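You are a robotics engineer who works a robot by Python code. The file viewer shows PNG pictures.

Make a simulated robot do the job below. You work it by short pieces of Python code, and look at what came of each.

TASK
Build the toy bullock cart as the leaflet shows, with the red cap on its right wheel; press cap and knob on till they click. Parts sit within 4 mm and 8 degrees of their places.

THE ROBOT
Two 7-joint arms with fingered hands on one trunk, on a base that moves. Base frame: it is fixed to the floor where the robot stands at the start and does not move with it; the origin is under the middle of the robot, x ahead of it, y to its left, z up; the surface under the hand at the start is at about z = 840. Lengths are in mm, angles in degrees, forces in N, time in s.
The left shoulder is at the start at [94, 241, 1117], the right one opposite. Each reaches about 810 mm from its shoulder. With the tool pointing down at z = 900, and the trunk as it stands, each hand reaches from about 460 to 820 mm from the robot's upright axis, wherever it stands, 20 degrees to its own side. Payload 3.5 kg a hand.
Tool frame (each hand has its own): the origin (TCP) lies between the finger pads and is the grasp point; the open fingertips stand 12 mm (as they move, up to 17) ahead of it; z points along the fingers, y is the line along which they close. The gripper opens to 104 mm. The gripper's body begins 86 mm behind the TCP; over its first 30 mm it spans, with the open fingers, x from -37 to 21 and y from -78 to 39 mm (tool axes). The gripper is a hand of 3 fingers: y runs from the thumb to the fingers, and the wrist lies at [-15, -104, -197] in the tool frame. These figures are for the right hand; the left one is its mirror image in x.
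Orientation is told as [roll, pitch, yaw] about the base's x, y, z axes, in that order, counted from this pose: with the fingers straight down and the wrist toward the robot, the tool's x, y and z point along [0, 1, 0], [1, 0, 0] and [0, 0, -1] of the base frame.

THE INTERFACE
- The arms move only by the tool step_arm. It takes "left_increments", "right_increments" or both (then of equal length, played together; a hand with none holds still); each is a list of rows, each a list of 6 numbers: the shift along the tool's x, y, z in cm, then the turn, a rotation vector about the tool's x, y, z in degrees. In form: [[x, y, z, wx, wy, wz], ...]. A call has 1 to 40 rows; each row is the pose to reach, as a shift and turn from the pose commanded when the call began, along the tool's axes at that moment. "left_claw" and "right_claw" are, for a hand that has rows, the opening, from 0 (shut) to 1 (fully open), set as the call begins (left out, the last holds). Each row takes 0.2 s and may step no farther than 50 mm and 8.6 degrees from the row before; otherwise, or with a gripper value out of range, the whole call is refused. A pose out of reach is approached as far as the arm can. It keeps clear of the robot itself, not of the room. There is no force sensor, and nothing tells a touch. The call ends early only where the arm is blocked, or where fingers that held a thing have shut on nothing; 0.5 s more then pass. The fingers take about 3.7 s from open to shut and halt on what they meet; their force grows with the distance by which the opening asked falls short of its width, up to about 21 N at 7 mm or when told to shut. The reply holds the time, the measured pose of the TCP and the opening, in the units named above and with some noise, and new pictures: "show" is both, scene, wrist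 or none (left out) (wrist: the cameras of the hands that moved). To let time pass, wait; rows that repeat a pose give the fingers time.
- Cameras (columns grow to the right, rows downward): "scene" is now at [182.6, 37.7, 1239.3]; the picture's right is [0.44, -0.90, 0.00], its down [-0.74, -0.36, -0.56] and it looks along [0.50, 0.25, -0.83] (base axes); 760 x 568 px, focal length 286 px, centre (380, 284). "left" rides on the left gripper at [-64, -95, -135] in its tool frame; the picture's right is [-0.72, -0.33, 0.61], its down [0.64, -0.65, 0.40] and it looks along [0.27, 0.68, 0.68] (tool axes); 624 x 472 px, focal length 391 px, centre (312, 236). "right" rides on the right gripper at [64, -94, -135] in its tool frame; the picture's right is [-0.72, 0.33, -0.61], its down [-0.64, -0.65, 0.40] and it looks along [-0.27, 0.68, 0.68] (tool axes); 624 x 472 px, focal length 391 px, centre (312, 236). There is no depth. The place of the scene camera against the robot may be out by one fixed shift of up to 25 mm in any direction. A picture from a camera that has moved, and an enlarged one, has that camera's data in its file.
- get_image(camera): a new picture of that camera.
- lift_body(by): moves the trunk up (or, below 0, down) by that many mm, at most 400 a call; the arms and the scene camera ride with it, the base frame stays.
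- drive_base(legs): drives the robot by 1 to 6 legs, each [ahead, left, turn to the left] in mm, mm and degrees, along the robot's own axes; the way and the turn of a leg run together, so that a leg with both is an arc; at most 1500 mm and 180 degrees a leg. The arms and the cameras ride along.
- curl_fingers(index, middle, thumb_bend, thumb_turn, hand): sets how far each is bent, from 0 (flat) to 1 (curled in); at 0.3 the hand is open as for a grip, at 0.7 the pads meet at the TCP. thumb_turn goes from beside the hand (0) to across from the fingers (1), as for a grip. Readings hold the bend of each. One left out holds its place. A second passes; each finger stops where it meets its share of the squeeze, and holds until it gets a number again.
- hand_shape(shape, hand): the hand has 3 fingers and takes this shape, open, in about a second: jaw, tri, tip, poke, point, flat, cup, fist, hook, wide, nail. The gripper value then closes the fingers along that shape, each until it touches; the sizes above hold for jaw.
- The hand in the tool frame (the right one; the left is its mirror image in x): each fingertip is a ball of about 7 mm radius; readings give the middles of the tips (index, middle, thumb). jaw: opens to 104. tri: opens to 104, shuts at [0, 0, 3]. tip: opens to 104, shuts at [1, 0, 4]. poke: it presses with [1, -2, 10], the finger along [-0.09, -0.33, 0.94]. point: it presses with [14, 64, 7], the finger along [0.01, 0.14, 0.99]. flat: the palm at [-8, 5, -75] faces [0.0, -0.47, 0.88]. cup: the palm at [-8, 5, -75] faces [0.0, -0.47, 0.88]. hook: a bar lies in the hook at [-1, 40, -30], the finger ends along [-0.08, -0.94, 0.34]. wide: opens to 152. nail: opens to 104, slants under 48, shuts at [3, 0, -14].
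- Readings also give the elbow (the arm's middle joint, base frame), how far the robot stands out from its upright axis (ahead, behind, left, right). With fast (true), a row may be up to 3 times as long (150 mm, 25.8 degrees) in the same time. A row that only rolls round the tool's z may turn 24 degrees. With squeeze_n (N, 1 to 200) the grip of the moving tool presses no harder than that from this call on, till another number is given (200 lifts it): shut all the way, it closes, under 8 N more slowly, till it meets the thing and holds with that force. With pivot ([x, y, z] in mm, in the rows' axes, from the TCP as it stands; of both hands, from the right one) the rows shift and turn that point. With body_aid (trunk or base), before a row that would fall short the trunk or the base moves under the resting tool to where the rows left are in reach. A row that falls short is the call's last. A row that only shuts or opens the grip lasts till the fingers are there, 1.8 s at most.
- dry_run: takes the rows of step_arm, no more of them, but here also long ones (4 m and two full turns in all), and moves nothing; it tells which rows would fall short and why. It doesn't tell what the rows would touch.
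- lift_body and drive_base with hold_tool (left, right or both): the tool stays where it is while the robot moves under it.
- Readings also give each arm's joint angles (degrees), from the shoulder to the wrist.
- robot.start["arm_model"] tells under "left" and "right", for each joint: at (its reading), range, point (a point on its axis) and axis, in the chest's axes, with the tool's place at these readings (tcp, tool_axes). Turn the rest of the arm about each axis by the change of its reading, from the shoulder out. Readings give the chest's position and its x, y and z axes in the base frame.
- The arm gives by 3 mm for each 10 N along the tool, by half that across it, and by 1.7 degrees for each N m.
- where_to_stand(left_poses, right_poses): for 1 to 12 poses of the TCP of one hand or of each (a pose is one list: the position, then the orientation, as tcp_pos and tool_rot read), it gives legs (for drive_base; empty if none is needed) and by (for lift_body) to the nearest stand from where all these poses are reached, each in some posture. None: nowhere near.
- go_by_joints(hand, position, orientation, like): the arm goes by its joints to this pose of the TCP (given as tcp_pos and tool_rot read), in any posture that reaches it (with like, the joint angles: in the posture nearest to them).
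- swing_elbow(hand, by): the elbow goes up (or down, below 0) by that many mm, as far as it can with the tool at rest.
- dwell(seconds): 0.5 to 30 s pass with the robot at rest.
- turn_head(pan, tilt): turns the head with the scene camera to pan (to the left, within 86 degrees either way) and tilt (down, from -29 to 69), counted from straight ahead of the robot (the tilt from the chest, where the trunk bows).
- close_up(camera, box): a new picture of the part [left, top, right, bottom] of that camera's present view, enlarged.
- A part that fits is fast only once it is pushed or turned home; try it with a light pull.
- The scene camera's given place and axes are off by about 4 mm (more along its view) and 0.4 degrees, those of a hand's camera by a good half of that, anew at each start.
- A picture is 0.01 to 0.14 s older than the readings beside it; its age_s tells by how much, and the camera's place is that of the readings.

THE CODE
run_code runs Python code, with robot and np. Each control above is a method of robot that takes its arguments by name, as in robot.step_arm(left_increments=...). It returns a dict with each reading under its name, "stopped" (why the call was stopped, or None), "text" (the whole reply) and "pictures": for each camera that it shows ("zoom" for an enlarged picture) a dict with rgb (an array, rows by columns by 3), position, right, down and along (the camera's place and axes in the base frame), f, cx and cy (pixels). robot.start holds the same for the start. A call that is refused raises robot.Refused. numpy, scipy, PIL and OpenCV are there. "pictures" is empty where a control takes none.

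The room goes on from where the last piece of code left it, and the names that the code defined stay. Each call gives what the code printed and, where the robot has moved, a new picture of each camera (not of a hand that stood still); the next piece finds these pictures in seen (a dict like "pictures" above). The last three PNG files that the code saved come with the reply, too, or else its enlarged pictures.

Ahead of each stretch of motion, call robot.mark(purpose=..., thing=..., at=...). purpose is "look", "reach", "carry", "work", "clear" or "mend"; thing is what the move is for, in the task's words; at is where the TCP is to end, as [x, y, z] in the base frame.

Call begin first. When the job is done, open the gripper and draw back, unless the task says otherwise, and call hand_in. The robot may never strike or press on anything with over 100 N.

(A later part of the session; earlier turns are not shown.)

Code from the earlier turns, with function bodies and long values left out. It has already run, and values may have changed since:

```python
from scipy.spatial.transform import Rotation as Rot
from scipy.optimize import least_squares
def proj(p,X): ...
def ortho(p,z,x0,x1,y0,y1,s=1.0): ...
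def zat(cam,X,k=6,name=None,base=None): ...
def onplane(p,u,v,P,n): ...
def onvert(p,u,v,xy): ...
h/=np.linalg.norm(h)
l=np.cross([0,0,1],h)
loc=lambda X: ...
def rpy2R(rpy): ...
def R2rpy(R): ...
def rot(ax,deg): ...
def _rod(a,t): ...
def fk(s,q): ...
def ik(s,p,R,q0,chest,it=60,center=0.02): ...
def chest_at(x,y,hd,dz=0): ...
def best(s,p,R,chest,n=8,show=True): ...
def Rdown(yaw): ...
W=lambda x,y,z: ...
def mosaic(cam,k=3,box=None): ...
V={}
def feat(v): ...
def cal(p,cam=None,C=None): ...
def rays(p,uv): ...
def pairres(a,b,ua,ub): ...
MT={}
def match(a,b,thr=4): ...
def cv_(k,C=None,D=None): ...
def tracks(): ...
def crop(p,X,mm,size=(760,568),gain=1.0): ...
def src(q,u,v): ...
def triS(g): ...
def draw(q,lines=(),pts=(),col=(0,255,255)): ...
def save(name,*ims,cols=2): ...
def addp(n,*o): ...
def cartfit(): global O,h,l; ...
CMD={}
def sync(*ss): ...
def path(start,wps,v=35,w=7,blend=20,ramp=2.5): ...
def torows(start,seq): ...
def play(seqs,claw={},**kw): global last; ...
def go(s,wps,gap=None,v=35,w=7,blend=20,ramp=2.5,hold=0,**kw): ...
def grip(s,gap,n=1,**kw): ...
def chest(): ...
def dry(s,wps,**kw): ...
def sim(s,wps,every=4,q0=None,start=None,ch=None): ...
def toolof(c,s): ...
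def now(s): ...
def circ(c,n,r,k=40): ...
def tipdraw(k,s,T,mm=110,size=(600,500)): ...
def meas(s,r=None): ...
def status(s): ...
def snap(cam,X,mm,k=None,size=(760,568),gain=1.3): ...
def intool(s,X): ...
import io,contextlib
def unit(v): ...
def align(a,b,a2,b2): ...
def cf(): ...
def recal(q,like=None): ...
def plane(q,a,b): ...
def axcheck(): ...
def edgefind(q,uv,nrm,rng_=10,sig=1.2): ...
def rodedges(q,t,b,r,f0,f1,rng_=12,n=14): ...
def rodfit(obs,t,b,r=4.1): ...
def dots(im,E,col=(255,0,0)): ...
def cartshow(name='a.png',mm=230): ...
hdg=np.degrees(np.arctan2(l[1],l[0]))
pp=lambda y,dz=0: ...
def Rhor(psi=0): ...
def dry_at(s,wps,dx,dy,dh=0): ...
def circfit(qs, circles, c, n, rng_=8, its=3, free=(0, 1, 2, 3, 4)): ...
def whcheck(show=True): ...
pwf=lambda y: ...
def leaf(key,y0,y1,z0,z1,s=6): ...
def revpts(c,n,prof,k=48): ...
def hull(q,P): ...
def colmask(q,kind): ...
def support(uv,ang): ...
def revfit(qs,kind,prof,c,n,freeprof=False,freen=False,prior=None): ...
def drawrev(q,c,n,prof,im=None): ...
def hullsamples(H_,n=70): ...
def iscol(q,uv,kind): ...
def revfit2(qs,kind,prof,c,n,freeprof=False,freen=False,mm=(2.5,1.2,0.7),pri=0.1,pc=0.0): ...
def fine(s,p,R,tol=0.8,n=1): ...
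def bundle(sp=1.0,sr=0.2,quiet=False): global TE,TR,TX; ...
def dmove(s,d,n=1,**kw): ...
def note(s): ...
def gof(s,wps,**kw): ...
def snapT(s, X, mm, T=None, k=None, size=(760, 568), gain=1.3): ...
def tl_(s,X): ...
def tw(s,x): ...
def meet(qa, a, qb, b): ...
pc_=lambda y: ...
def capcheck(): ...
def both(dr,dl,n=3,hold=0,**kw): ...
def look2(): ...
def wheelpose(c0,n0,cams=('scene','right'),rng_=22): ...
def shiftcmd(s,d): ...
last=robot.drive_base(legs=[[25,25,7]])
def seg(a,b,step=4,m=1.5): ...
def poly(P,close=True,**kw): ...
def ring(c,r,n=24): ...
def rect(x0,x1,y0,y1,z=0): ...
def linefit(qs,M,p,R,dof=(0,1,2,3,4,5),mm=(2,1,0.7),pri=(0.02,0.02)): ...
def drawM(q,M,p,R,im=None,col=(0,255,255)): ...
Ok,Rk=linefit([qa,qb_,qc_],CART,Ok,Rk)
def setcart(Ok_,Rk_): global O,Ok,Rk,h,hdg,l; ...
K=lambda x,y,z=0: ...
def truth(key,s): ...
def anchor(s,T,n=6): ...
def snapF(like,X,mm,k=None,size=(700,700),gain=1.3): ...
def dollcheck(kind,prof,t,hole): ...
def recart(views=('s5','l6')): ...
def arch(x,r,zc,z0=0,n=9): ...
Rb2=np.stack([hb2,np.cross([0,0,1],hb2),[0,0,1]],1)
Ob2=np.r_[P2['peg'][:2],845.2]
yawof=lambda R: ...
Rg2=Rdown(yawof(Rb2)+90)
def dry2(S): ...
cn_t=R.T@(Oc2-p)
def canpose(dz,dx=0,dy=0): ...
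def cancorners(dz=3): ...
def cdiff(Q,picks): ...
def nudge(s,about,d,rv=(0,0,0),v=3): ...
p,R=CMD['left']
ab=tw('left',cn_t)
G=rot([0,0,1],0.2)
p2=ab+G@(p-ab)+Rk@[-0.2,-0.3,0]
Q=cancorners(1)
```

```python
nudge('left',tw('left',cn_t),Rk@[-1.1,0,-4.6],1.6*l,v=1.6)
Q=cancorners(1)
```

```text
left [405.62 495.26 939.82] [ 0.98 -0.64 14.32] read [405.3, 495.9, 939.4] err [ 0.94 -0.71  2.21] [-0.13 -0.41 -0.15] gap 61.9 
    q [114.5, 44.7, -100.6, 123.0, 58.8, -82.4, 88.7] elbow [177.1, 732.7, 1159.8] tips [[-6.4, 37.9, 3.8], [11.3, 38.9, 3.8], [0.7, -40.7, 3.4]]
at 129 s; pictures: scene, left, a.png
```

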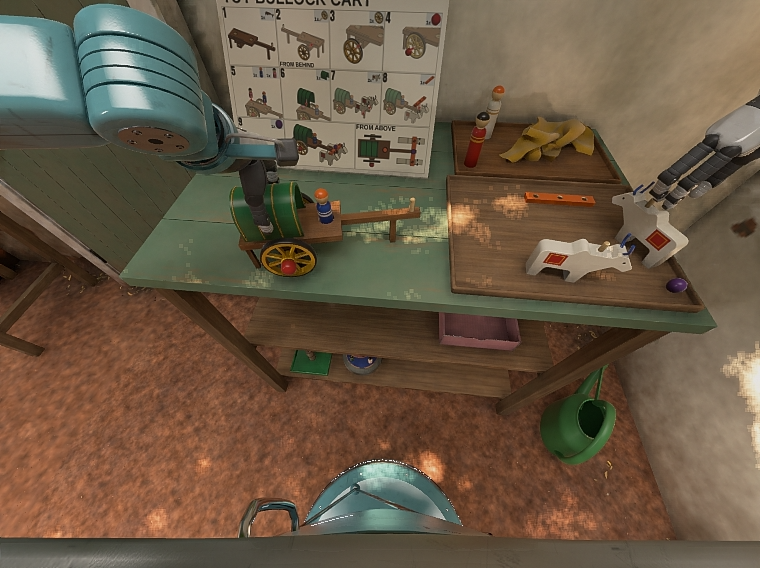

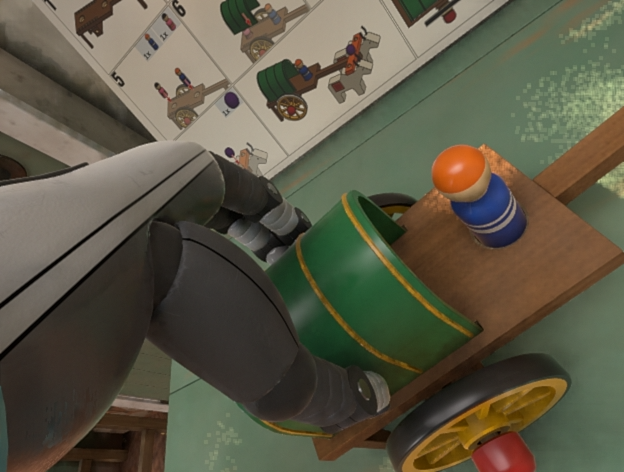

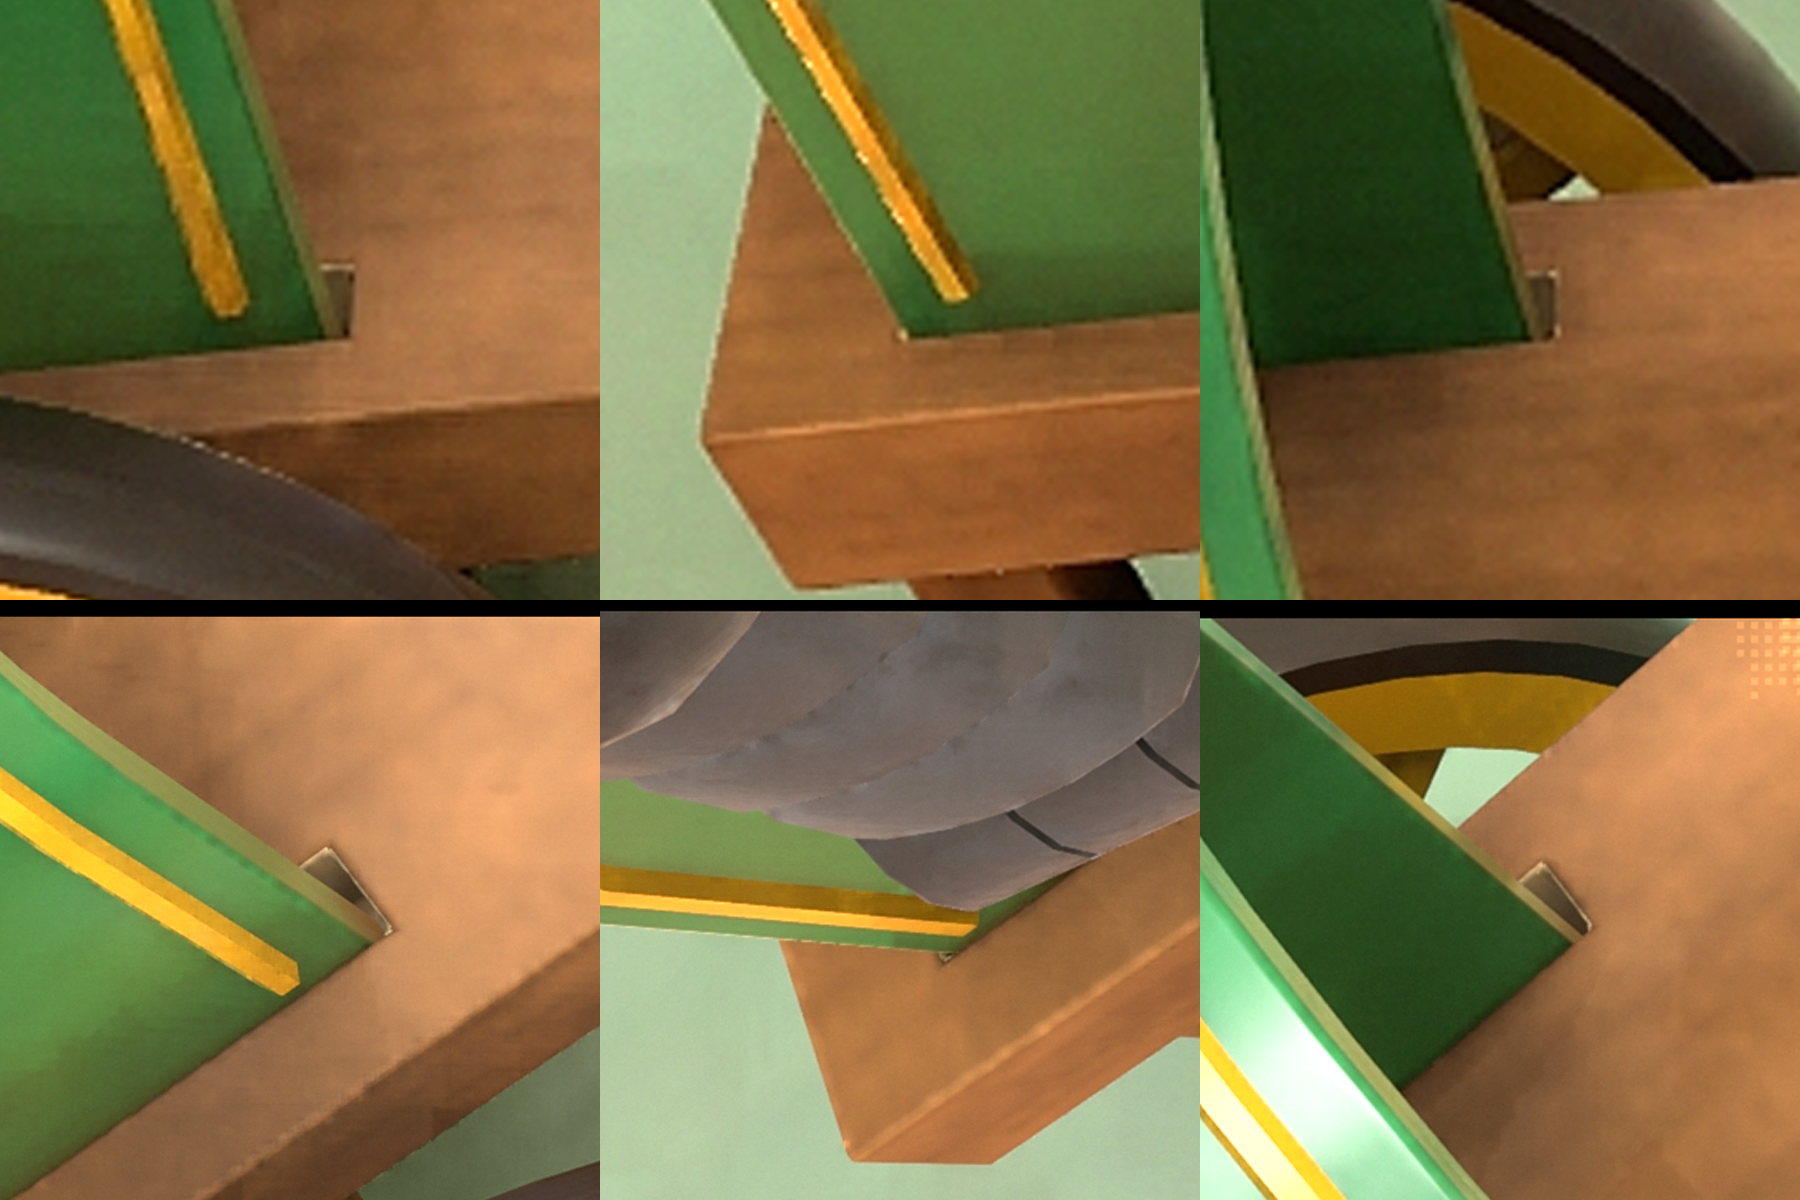

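```python
p,R=CMD['left'];pL=np.array([505,490,1012.])
wl=[(p+[0,0,62],R),(pL,Rdown(-72))]
if dry2({'left':path(CMD['left'],wl,blend=15)}):
    robot.mark(purpose='clear',thing='canopy',at=[float(a) for a in pL])
    grip('left',77)
    gof('left',wl,blend=15)
V['l7']=mosaic('left',3,[100,0,624,472]);V['r6']=mosaic('right',3,[0,0,624,472]);V['s6']=mosaic('scene',4,[190,0,720,335]);V['s6']['hd']=7.1
def static(a,b):
    n=match(a,b)
    if (a,b) in MT:
        ua,ub=MT[a,b];_,P=pairres(cal(V[a]),cal(V[b]),ua,ub);ok=~((P[:,1]>100)&(P[:,0]<630)&(P[:,2]>850));MT[a,b]=(ua[ok],ub[ok])
    print(a,b,n,end=';')
for a in('s1','s5','l0','l4','l5','l6','r5'):static(a,'l7')
for a in('s1','s4','l6','r5','l7'):static(a,'s6')
with contextlib.redirect_stdout(io.StringIO()) as f_: X=bundle()
print('\n'.join(x for x in f_.getvalue().split('\n') if x[:4] in('  l7','  s5','  s6','trac','scen','left','righ')))
save('a.png',crop('s6',K(0,0,10),230,(1000,900),1.5))
```

```text
17 every row is in reach
left [405.99 496.25 938.34] [ 1.03 -0.56 14.34] read [403.7, 496.7, 938.1] err [1.31 0.28 0.73] [-0.1  -0.32 -0.14] gap 75.3 
    q [114.5, 44.7, -100.7, 123.0, 58.7, -82.4, 88.7] elbow [177.1, 732.7, 1159.8] tips [[-5.8, 45.8, 4.2], [10.9, 45.6, 3.7], [-0.3, -46.5, 2.6]]
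left [ 505.97  489.6  1011.79] [  0.09  -0.27 -71.89] read [504.7, 489.8, 1011.7] err [ 0.97 -0.4  -0.21] [-0.23 -0.17  0.12] gap 75.4 
    q [106.7, 30.9, -79.3, 61.6, 114.8, -78.2, -48.0] elbow [227.4, 679.5, 1144.5] tips [[-5.8, 45.8, 4.2], [10.9, 45.6, 3.7], [-0.3, -46.5, 2.6]]
   rebased by [ 0.02 -0.07 -0.02 -0.01 -0.01  0.  ]
s1 l7 42;s5 l7 35;l0 l7 22;l4 l7 233;l5 l7 72;l6 l7 81;r5 l7 5;s1 s6 819;s4 s6 744;l6 s6 218;r5 s6 303;l7 s6 14;tracks 3395 median 0.250189951041982
scene [ -4.71   4.35 -12.32   1.85  -0.93   1.98   0.07  -0.31  -0.  ] +- [0.98 0.96 2.2  0.96 1.09 1.91 0.07 0.06 0.07]
left [ 0.    0.    0.   -0.8   0.34 -1.94  0.02  0.02 -0.24] +- [0.   0.   0.   0.6  0.62 0.86 0.08 0.09 0.09]
right [ 0.    0.    0.    0.64  1.6   5.82  0.14 -0.13 -0.06] +- [0.   0.   0.   0.77 0.79 0.87 0.11 0.1  0.1 ]
  l7 [-0.7  -0.03  0.64 -0.07  0.08 -0.01] 340 0.24 [0.55 0.48 0.5 ]
  s5 [ 0.34  0.61  0.03 -0.01  0.    0.01] 1200 0.2 [0.19 0.22 0.21]
  s6 [ 0.22  0.29 -0.    0.01 -0.01  0.01] 878 0.2 [0.19 0.23 0.22]
at 134 s; pictures: scene, left, a.png
```

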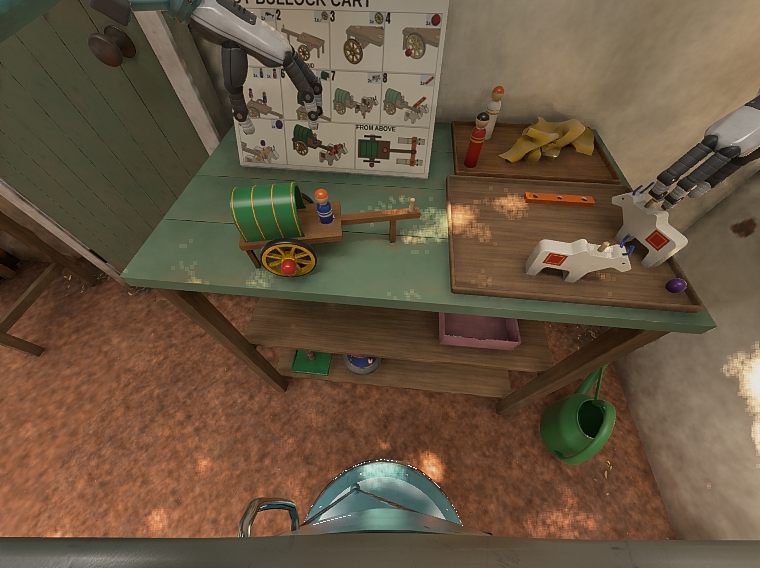

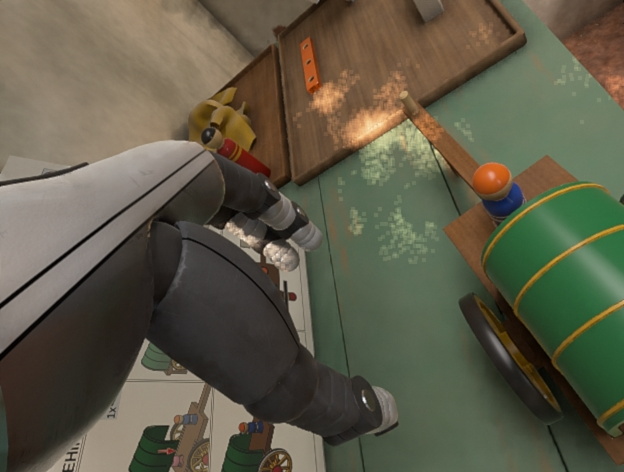

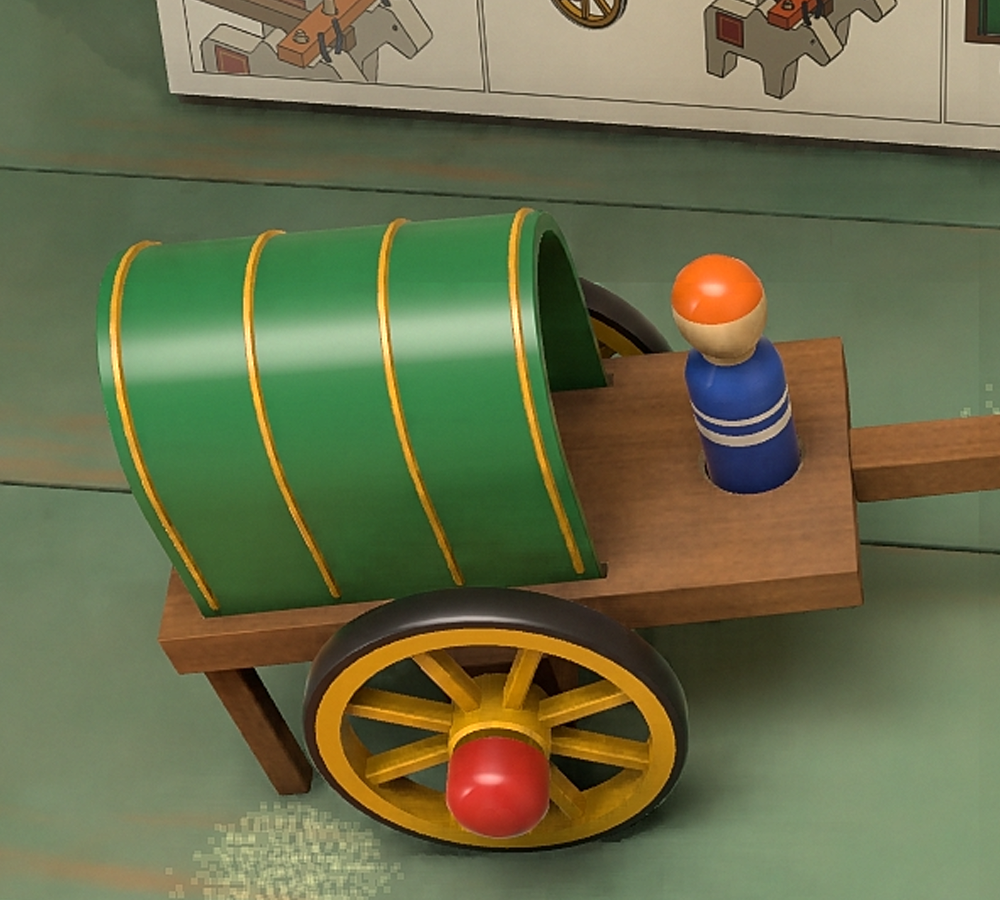

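```python
CARTV=np.vstack([poly([(-77.2,-39.7,0),(77.2,-39.7,0),(77.2,-6.8,0),(206,-6.8,0),(206,6.8,0),(77.2,6.8,0),(77.2,39.7,0),(25,39.7,0)],False,step=3),ring((192.3,0,22.4),3.95),seg((-77.2,-39.7,0),(-77.2,-20,0),step=2)])
def recart(views=('s6','l7'),dof=(0,1,5)):
    qq=[snapF(k,K(65,0),310 if k[0]=='s' else 200,size=(1500,1100)) for k in views];setcart(*linefit(qq,CARTV,Ok,Rk,dof=dof));return qq
qq=recart();qq=recart(dof=(0,1,2,4,5))
def blanket(y): return poly([(-65.1,y,34.9),(-39.3,y,34.9),(-39.3,y,58.4),(-65.1,y,58.4)],step=2)
def eye(y): r=ring((0,0,0),1.7,12);return np.c_[31.85+r[:,0],np.full(12,y),62.4+r[:,1],r[:,3],r[:,5],r[:,4]]
PEGR=ring((0,0,81.6),3.9)
BUL=lambda s: np.vstack([blanket(s*12.3),eye(s*12.3),PEGR])
q1=crop('s6',Ob2+Rb2@[-15,0,50],130,(800,800));q2=snapT('right',Ob2+Rb2@[-25,0,50],130,size=(800,800),gain=1.0)
Ob2n,Rb2n=linefit([q1],BUL(1),Ob2,Rb2,dof=(0,1,5));Ob2r,Rb2r=linefit([q2],blanket(-12.3),Ob2,Rb2,dof=(0,1))
tips=[tw('right',t) for t in last['right_fingertips']]
save('a.png',drawM(q1,BUL(1),Ob2,Rb2,draw(q1,[circ(t,t-q1['position'],6.7) for t in tips])),drawM(q2,BUL(-1),Ob2,Rb2))
YOKE=np.vstack([poly(rect(-63.8,63.8,-9.9,9.9),step=3)]+[ring((x,0,0),5.8) for x in(-46,0,46)])
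qy=[crop(k,[594,0,855],150,(900,900),1.1) for k in('s6','r3','r4','l7')]
Oy,Ry=linefit(qy,YOKE,[594.3,-0.4,855.4],rot([0,0,1],90.5),dof=(0,1,2,5));print(Oy,yawof(Ry))
save('b.png',*[drawM(q,YOKE,Oy,Ry) for q in qy[:2]])
save('c.png',*[drawM(q,CARTV,Ok,Rk)[::2,::2] for q in qq])
```

```text
line res 0.116 [209, 156] [ 0.68 -1.65 -0.11]
cart [411.76 471.76 906.37] 14.584118575766162 pitch/roll [0.39 0.27]
line res 0.111 [208, 158] [ 0.19  0.04 -0.09 -0.22 -0.08]
cart [411.95 471.8  906.28] 14.504424271624682 pitch/roll [0.45 0.49]
line res 0.087 [82] [ 0.47  0.14 -0.18]
line res 0.053 [46] [-1.09  1.37]
line res 0.157 [168, 168, 152, 168] [-1.88 -0.37  0.34  0.81]
[592.42  -0.77 855.74] 91.31207647984772
at 134 s; pictures: a.png, b.png, c.png
```

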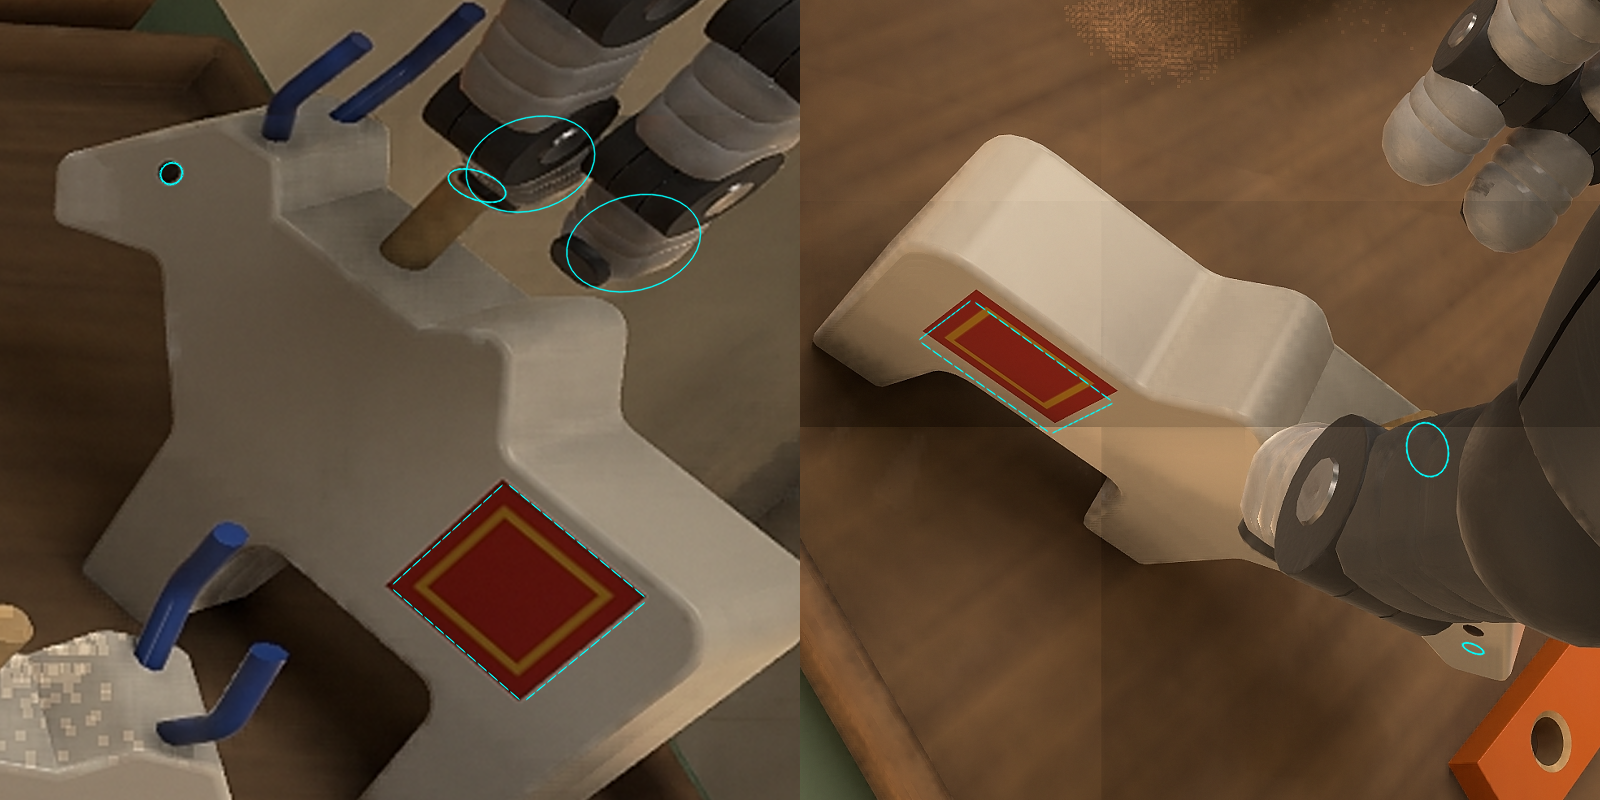

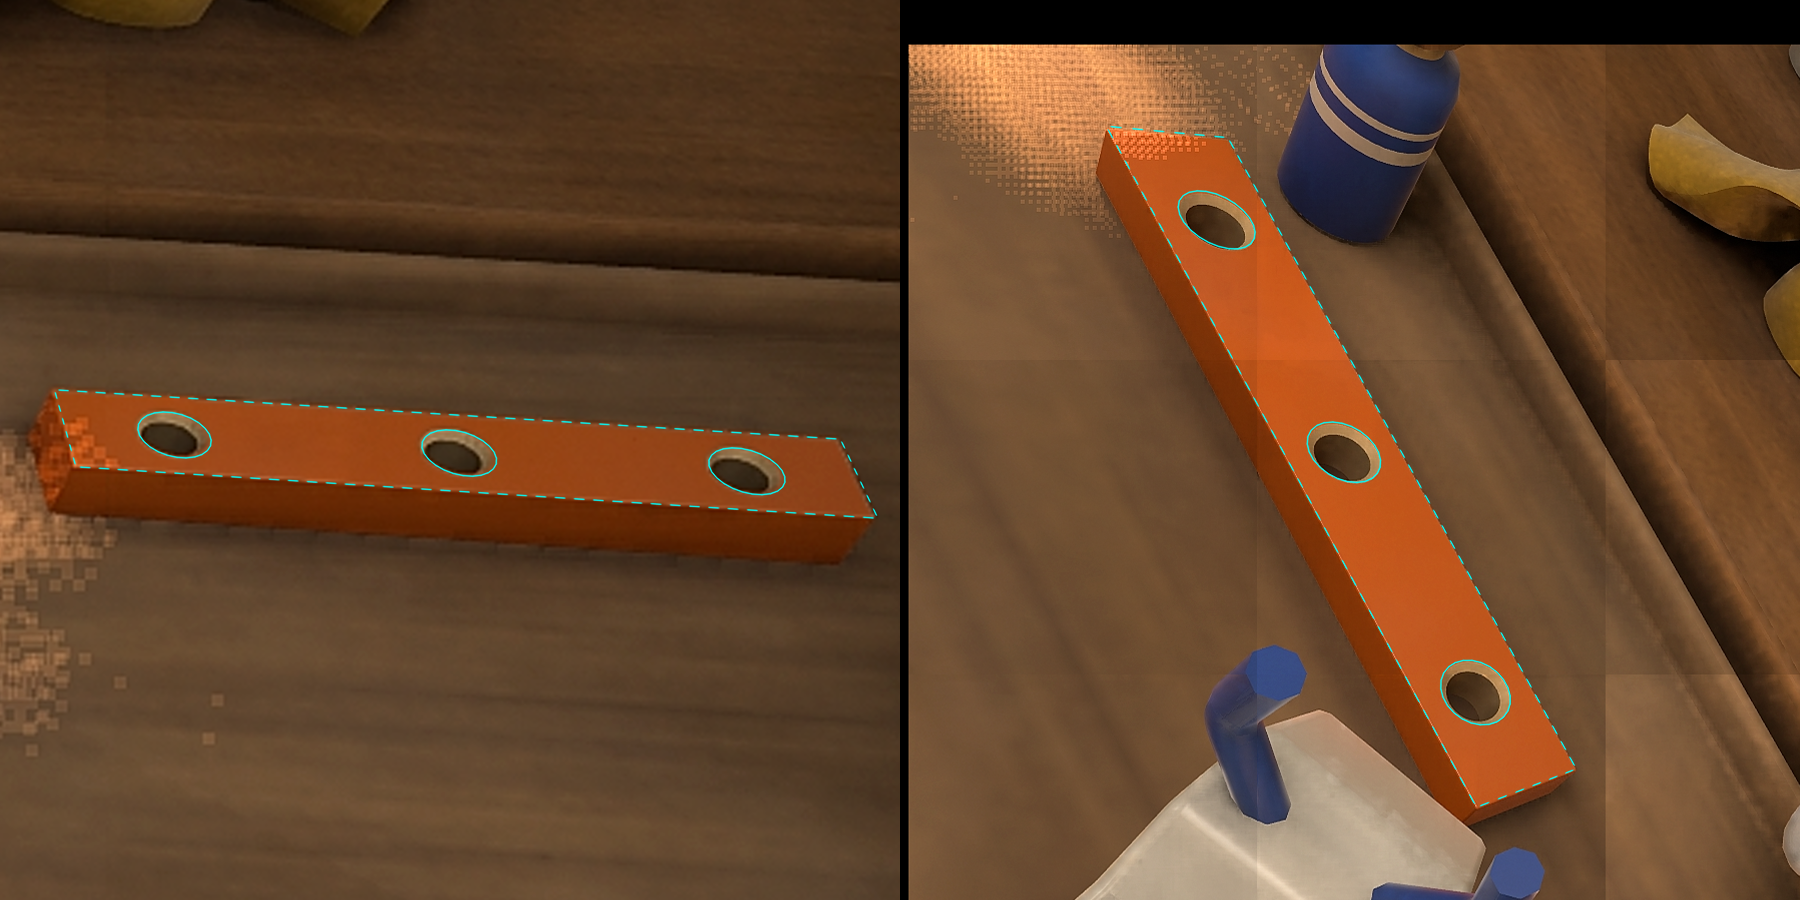

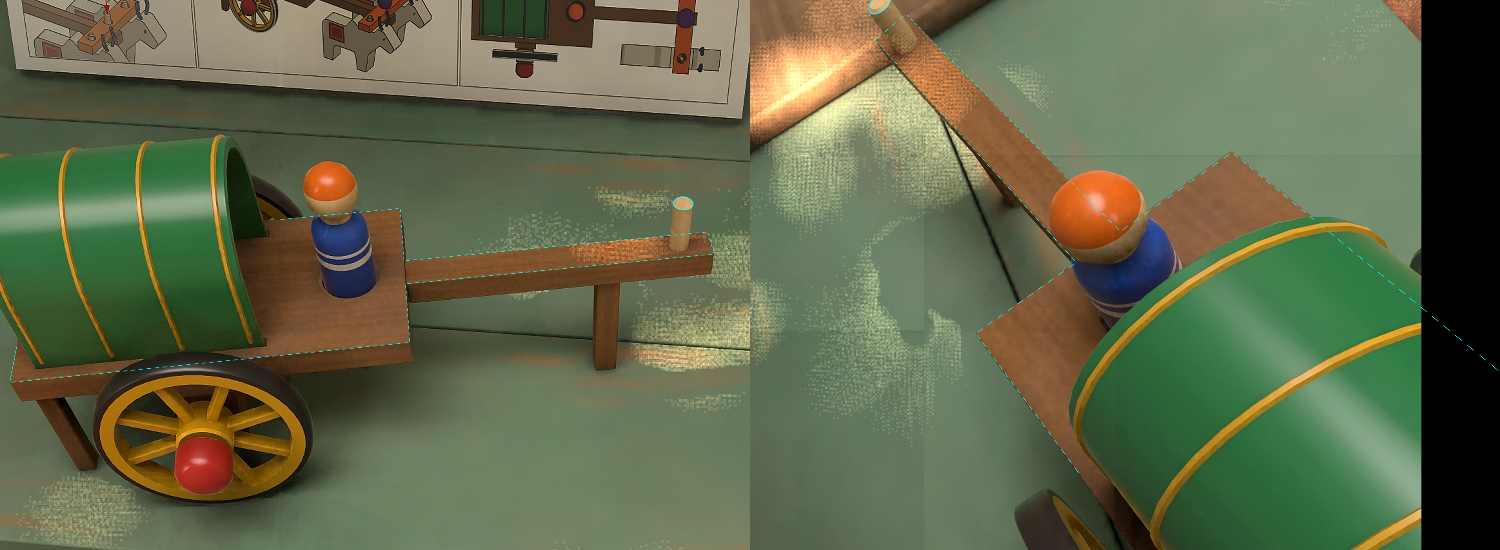

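```python
Ob2=Ob2+[0.2,0.3,0];pg2=Ob2+Rb2@[-26,0,61.5]
robot.mark(purpose='reach',thing='left bullock',at=[float(a) for a in pg2])
gof('right',[(pg2,Rg2)],v=16)
q2=snapT('right',Ob2+Rb2@[-25,0,50],130,size=(800,800),gain=1.0);Ob2r,Rb2r=linefit([q2],blanket(-12.3),Ob2,Rb2,dof=(0,1))
if np.linalg.norm(Ob2r-Ob2)<2.5:
    grip('right',0,squeeze_n=12)
q1=snapF('s6',Ob2+Rb2@[-15,0,50],130,size=(800,800));q2=snapT('right',Ob2+Rb2@[-25,0,50],130,size=(800,800),gain=1.0)
save('a.png',drawM(q1,BUL(1),Ob2,Rb2),drawM(q2,BUL(-1),Ob2,Rb2))
```

```text
right [486.77 -99.64 907.68] [  0.12  -0.07 115.63] read [488.6, -99.7, 908.0] err [0.24 0.53 0.98] [0.01 0.14 0.09] gap 38.4 
    q [93.6, 50.7, -73.3, 43.3, 113.2, -108.6, -110.2] elbow [266.6, -151.5, 1092.9] tips [[6.2, 27.1, 4.4], [-11.5, 27.3, 4.1], [-0.2, -27.8, 3.1]]
   rebased by [ 0.21  0.11  0.16 -0.01  0.01  0.02]
line res 0.056 [46] [-1.68  1.21]
right [486.77 -99.78 907.55] [  0.15  -0.07 115.6 ] read [488.5, -99.8, 907.9] err [0.04 0.28 0.69] [0.01 0.15 0.05] gap 18.9 
    q [93.6, 50.8, -73.3, 43.3, 113.2, -108.6, -110.2] elbow [268.5, -154.1, 1093.6] tips [[5.8, 15.3, 3.8], [-11.4, 17.8, 3.9], [-0.3, -17.7, 2.9]]
at 137 s; pictures: scene, right, a.png
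```

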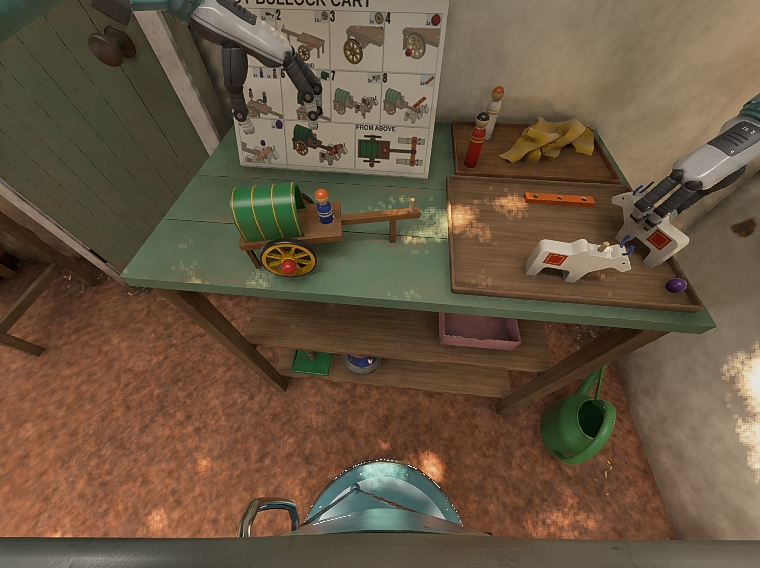

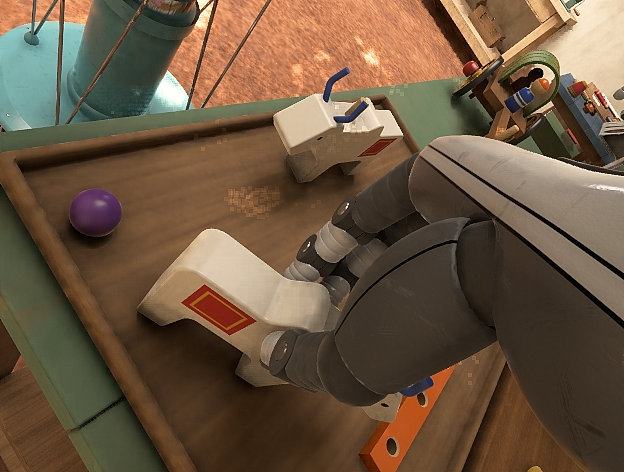

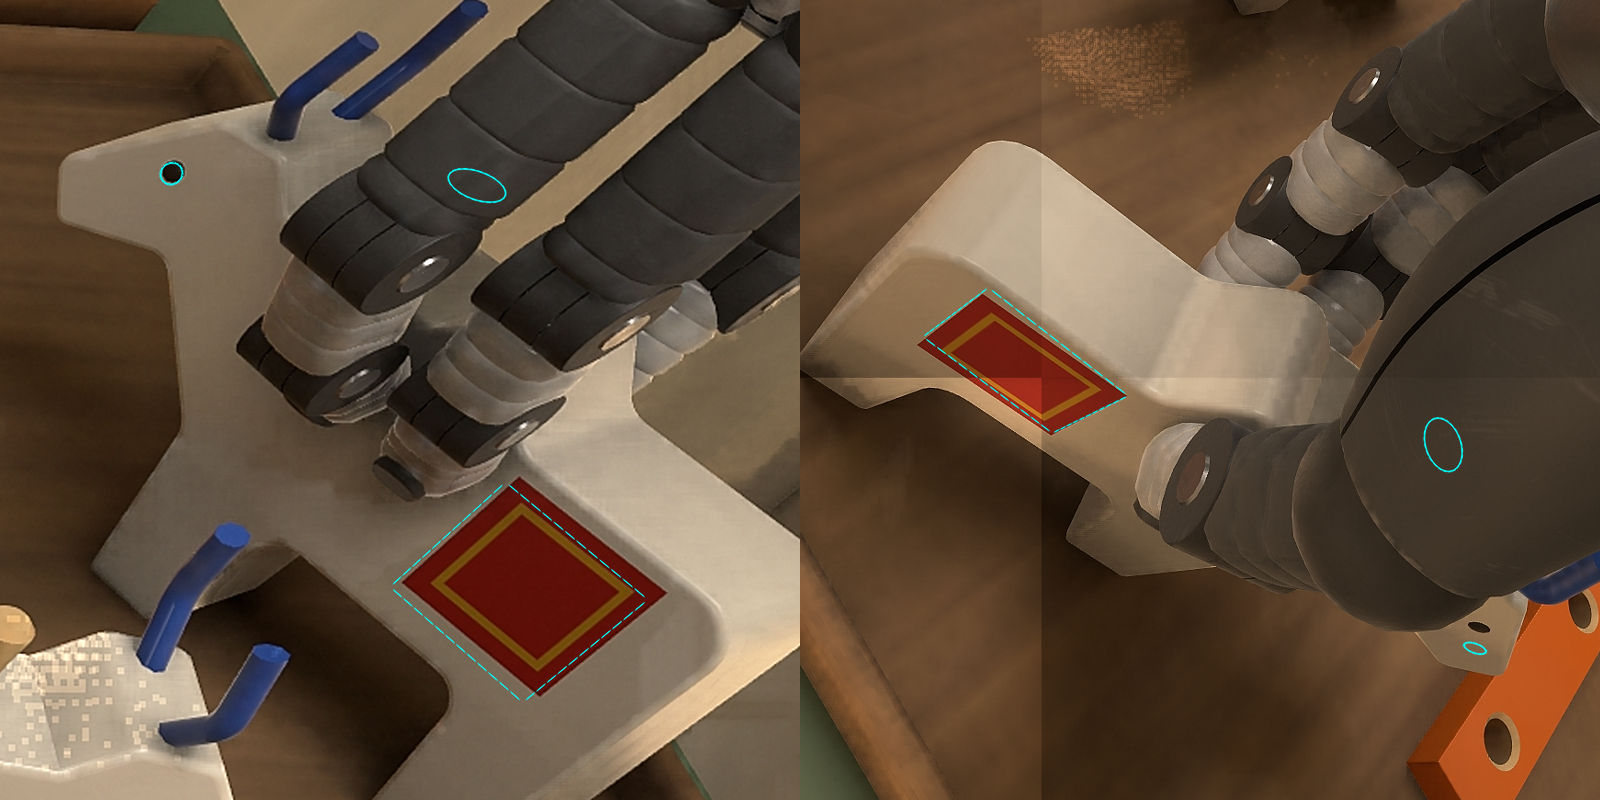

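```python
Ob,Rb_=linefit([q1],np.vstack([blanket(12.3),eye(12.3)]),Ob2+[0.4,-0.9,0],rot([0,0,1],1.7)@Rb2,dof=(0,1,5))
p,R=CMD['right'];b_t=R.T@(Ob-p)+[0,1,1];b_R=R.T@Rb_;print(b_t)
m=(TX[:,2]<848)&(TX[:,2]>834)&(TX[:,1]>235)&(TX[:,1]<420)&(TX[:,0]<600)&(TE<1)&(np.array([len(g) for g in TR])>2);print('table',m.sum(),np.percentile(TX[m,2],[25,50,75]))
ZT=841.2
def bulpose(side,dz,dx=0,dy=0):
    Rt=rot([0,0,1],hdg-90)@b_R.T;pg=K(192.3,0,14);return np.r_[(pg+dx*h+(side*46+dy)*l)[:2],ZT+dz]-Rt@b_t,Rt
robot.mark(purpose='carry',thing='left bullock',at=[float(a) for a in bulpose(1,0)[0]])
wr=[(p+[0,0,42],R),([525,40,950],Rdown(70)),bulpose(1,42,45,25),bulpose(1,22,0,3),bulpose(1,5)]
if dry2({'right':path(CMD['right'],wr,blend=18)}):
    gof('right',wr,blend=18,ramp=3.5)
def bulcheck(side,fit=True):
    c0=tw('right',b_t);R0_=CMD['right'][1]@b_R;ce=c0+R0_@[-15,0,55]
    qq=[snapF('s6',ce,135,size=(900,800),gain=1.1),snapF('l7',ce,110,size=(900,800),gain=1.0),snapT('right',ce,135,size=(900,800),gain=1.0)]
    Ms=[BUL(-1),BUL(-side),BUL(-1)]
    save('a.png',*[drawM(q,M_,c0,R0_,drawM(q,CARTV,Ok,Rk),(0,0,255)) for q,M_ in zip(qq,Ms)]);return qq
qq=bulcheck(1)
```

```text
line res 0.07 [58] [ 0.82 -0.29  0.15]
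[-26.36  -0.62  62.65]
table 4 [838.82 840.2  841.96]
20 every row is in reach
right [498.93 322.65 908.22] [-0.09 -0.31 12.66] read [499.6, 321.1, 908.4] err [-0.39 -0.43 -0.64] [-0.04 -0.33 -0.  ] gap 17.7 
    q [99.2, 16.9, -88.8, 91.9, 52.1, -78.3, 72.9] elbow [334.7, 12.5, 1103.7] tips [[5.8, 15.3, 3.8], [-10.9, 16.8, 3.3], [-0.3, -17.7, 2.9]]
   rebased by [-0.07 -0.2  -0.3  -0.   -0.02 -0.  ]
at 141 s; pictures: scene, right, a.png
```

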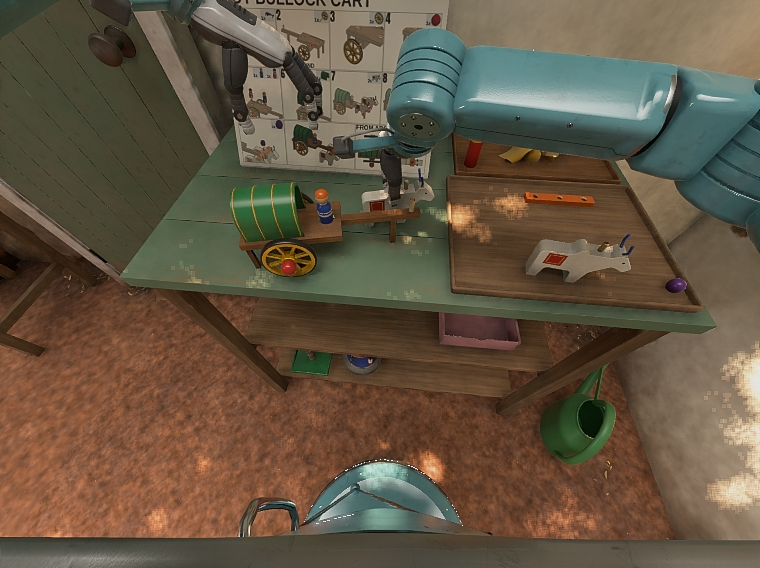

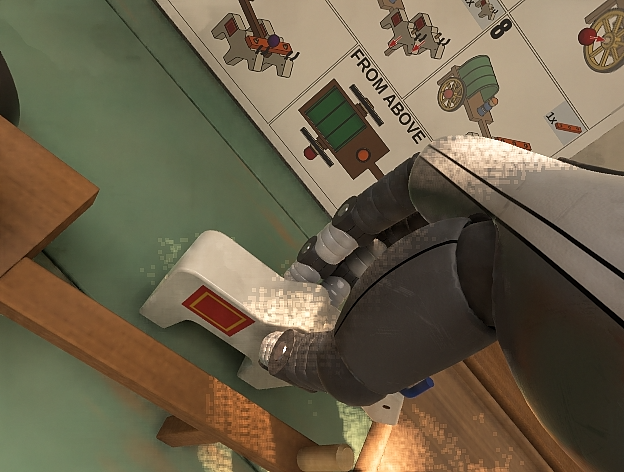

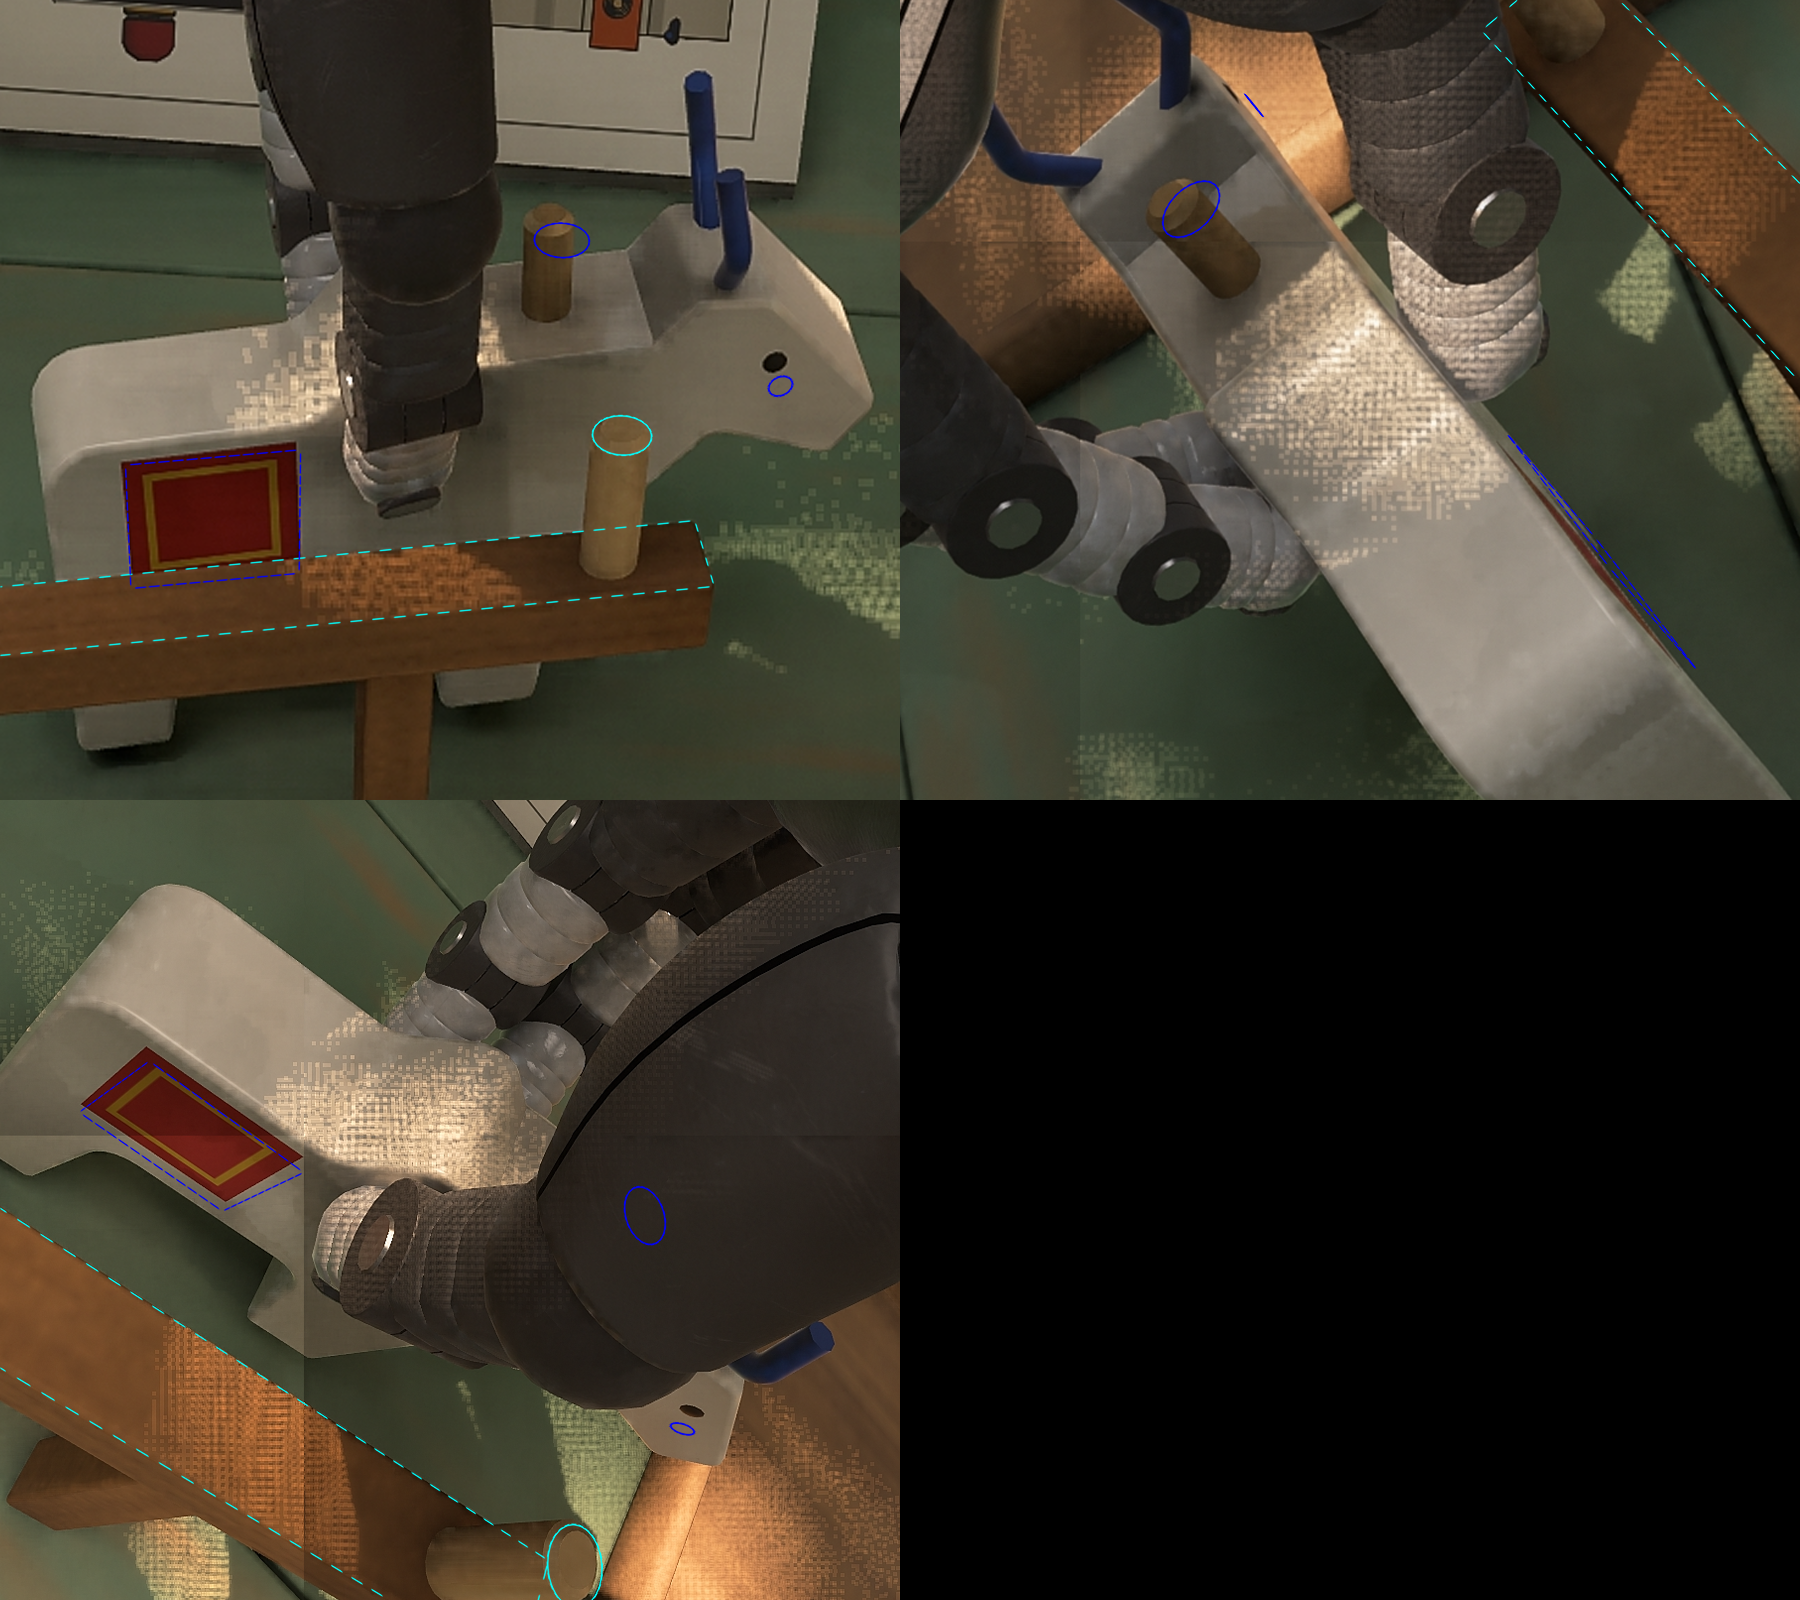

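```python
BM=dict(peg=(0,0,81.6),eye=(31.85,-12.3,62.4),TR=(-65.1,-12.3,58.4),TF=(-39.3,-12.3,58.4),BF=(-39.3,-12.3,34.9),BR=(-65.1,-12.3,34.9),hL=(23,11,94.2),hR=(23,-11,94.2))
def ptfit(obs,p,R):
    def un(x): return p+x[:3],Rot.from_rotvec(np.radians(x[3:])).as_matrix()@R
    def f(x):
        P,Rr=un(x);return np.concatenate([w*(proj(q,P+Rr@np.array(m))-uv)*((P-q['position'])@q['along'])/q['f'] for q,m,uv,w in obs])
    s=least_squares(f,np.zeros(6));print('res',abs(s.fun).max().round(2),s.x);return un(s.x)
obs=[(qq[0],BM[k],uv,2 if k=='peg' else 1) for k,uv in dict(peg=(549,221),eye=(775,362),TR=(121,463),TF=(296,442),hL=(698,78),hR=(732,177)).items()]+[(qq[1],BM['peg'],(275,206),2)]+[(qq[2],BM[k],uv,0.7) for k,uv in dict(TR=(146,247),TF=(303,357),BF=(226,402),BR=(81,304),eye=(692,611)).items()]
Ob,Rb_=ptfit(obs,tw('right',b_t),CMD['right'][1]@b_R)
print('peg',loc(Ob+Rb_@BM['peg']),'foot z',(Ob+Rb_@[-60,0,0])[2],(Ob+Rb_@[-3,0,0])[2],'att',Rot.from_matrix(rot([0,0,1],90-hdg)@Rb_).as_rotvec(degrees=True))
print('pole peg',loc(K(192.3,0,22.4)),loc(K(192.3,0,0)))
FOOT=np.vstack([seg((-61,-12,0.5),(-48,-12,0.5),step=2),seg((-17,-12,0.5),(-3,-12,0.5),step=2)]);BACK=np.vstack([seg((-70,y,61.5),(-38,y,62.5),step=2) for y in(-12,12)])
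save('a.png',*[drawM(q,np.vstack([BUL(-1),FOOT,BACK]),Ob,Rb_,col=(0,0,255)) for q in qq[:2]])
```

```text
res 0.98 [ 2.47  0.13  2.86 -1.32 -1.47  0.76]
peg [190.52  46.61 930.31] foot z 847.0150022341279 848.6713129408431 att [ 1.11 -1.66  0.76]
pole peg [192.12  -0.19 930.19] [192.29   0.   907.79]
at 141 s; pictures: a.png
```

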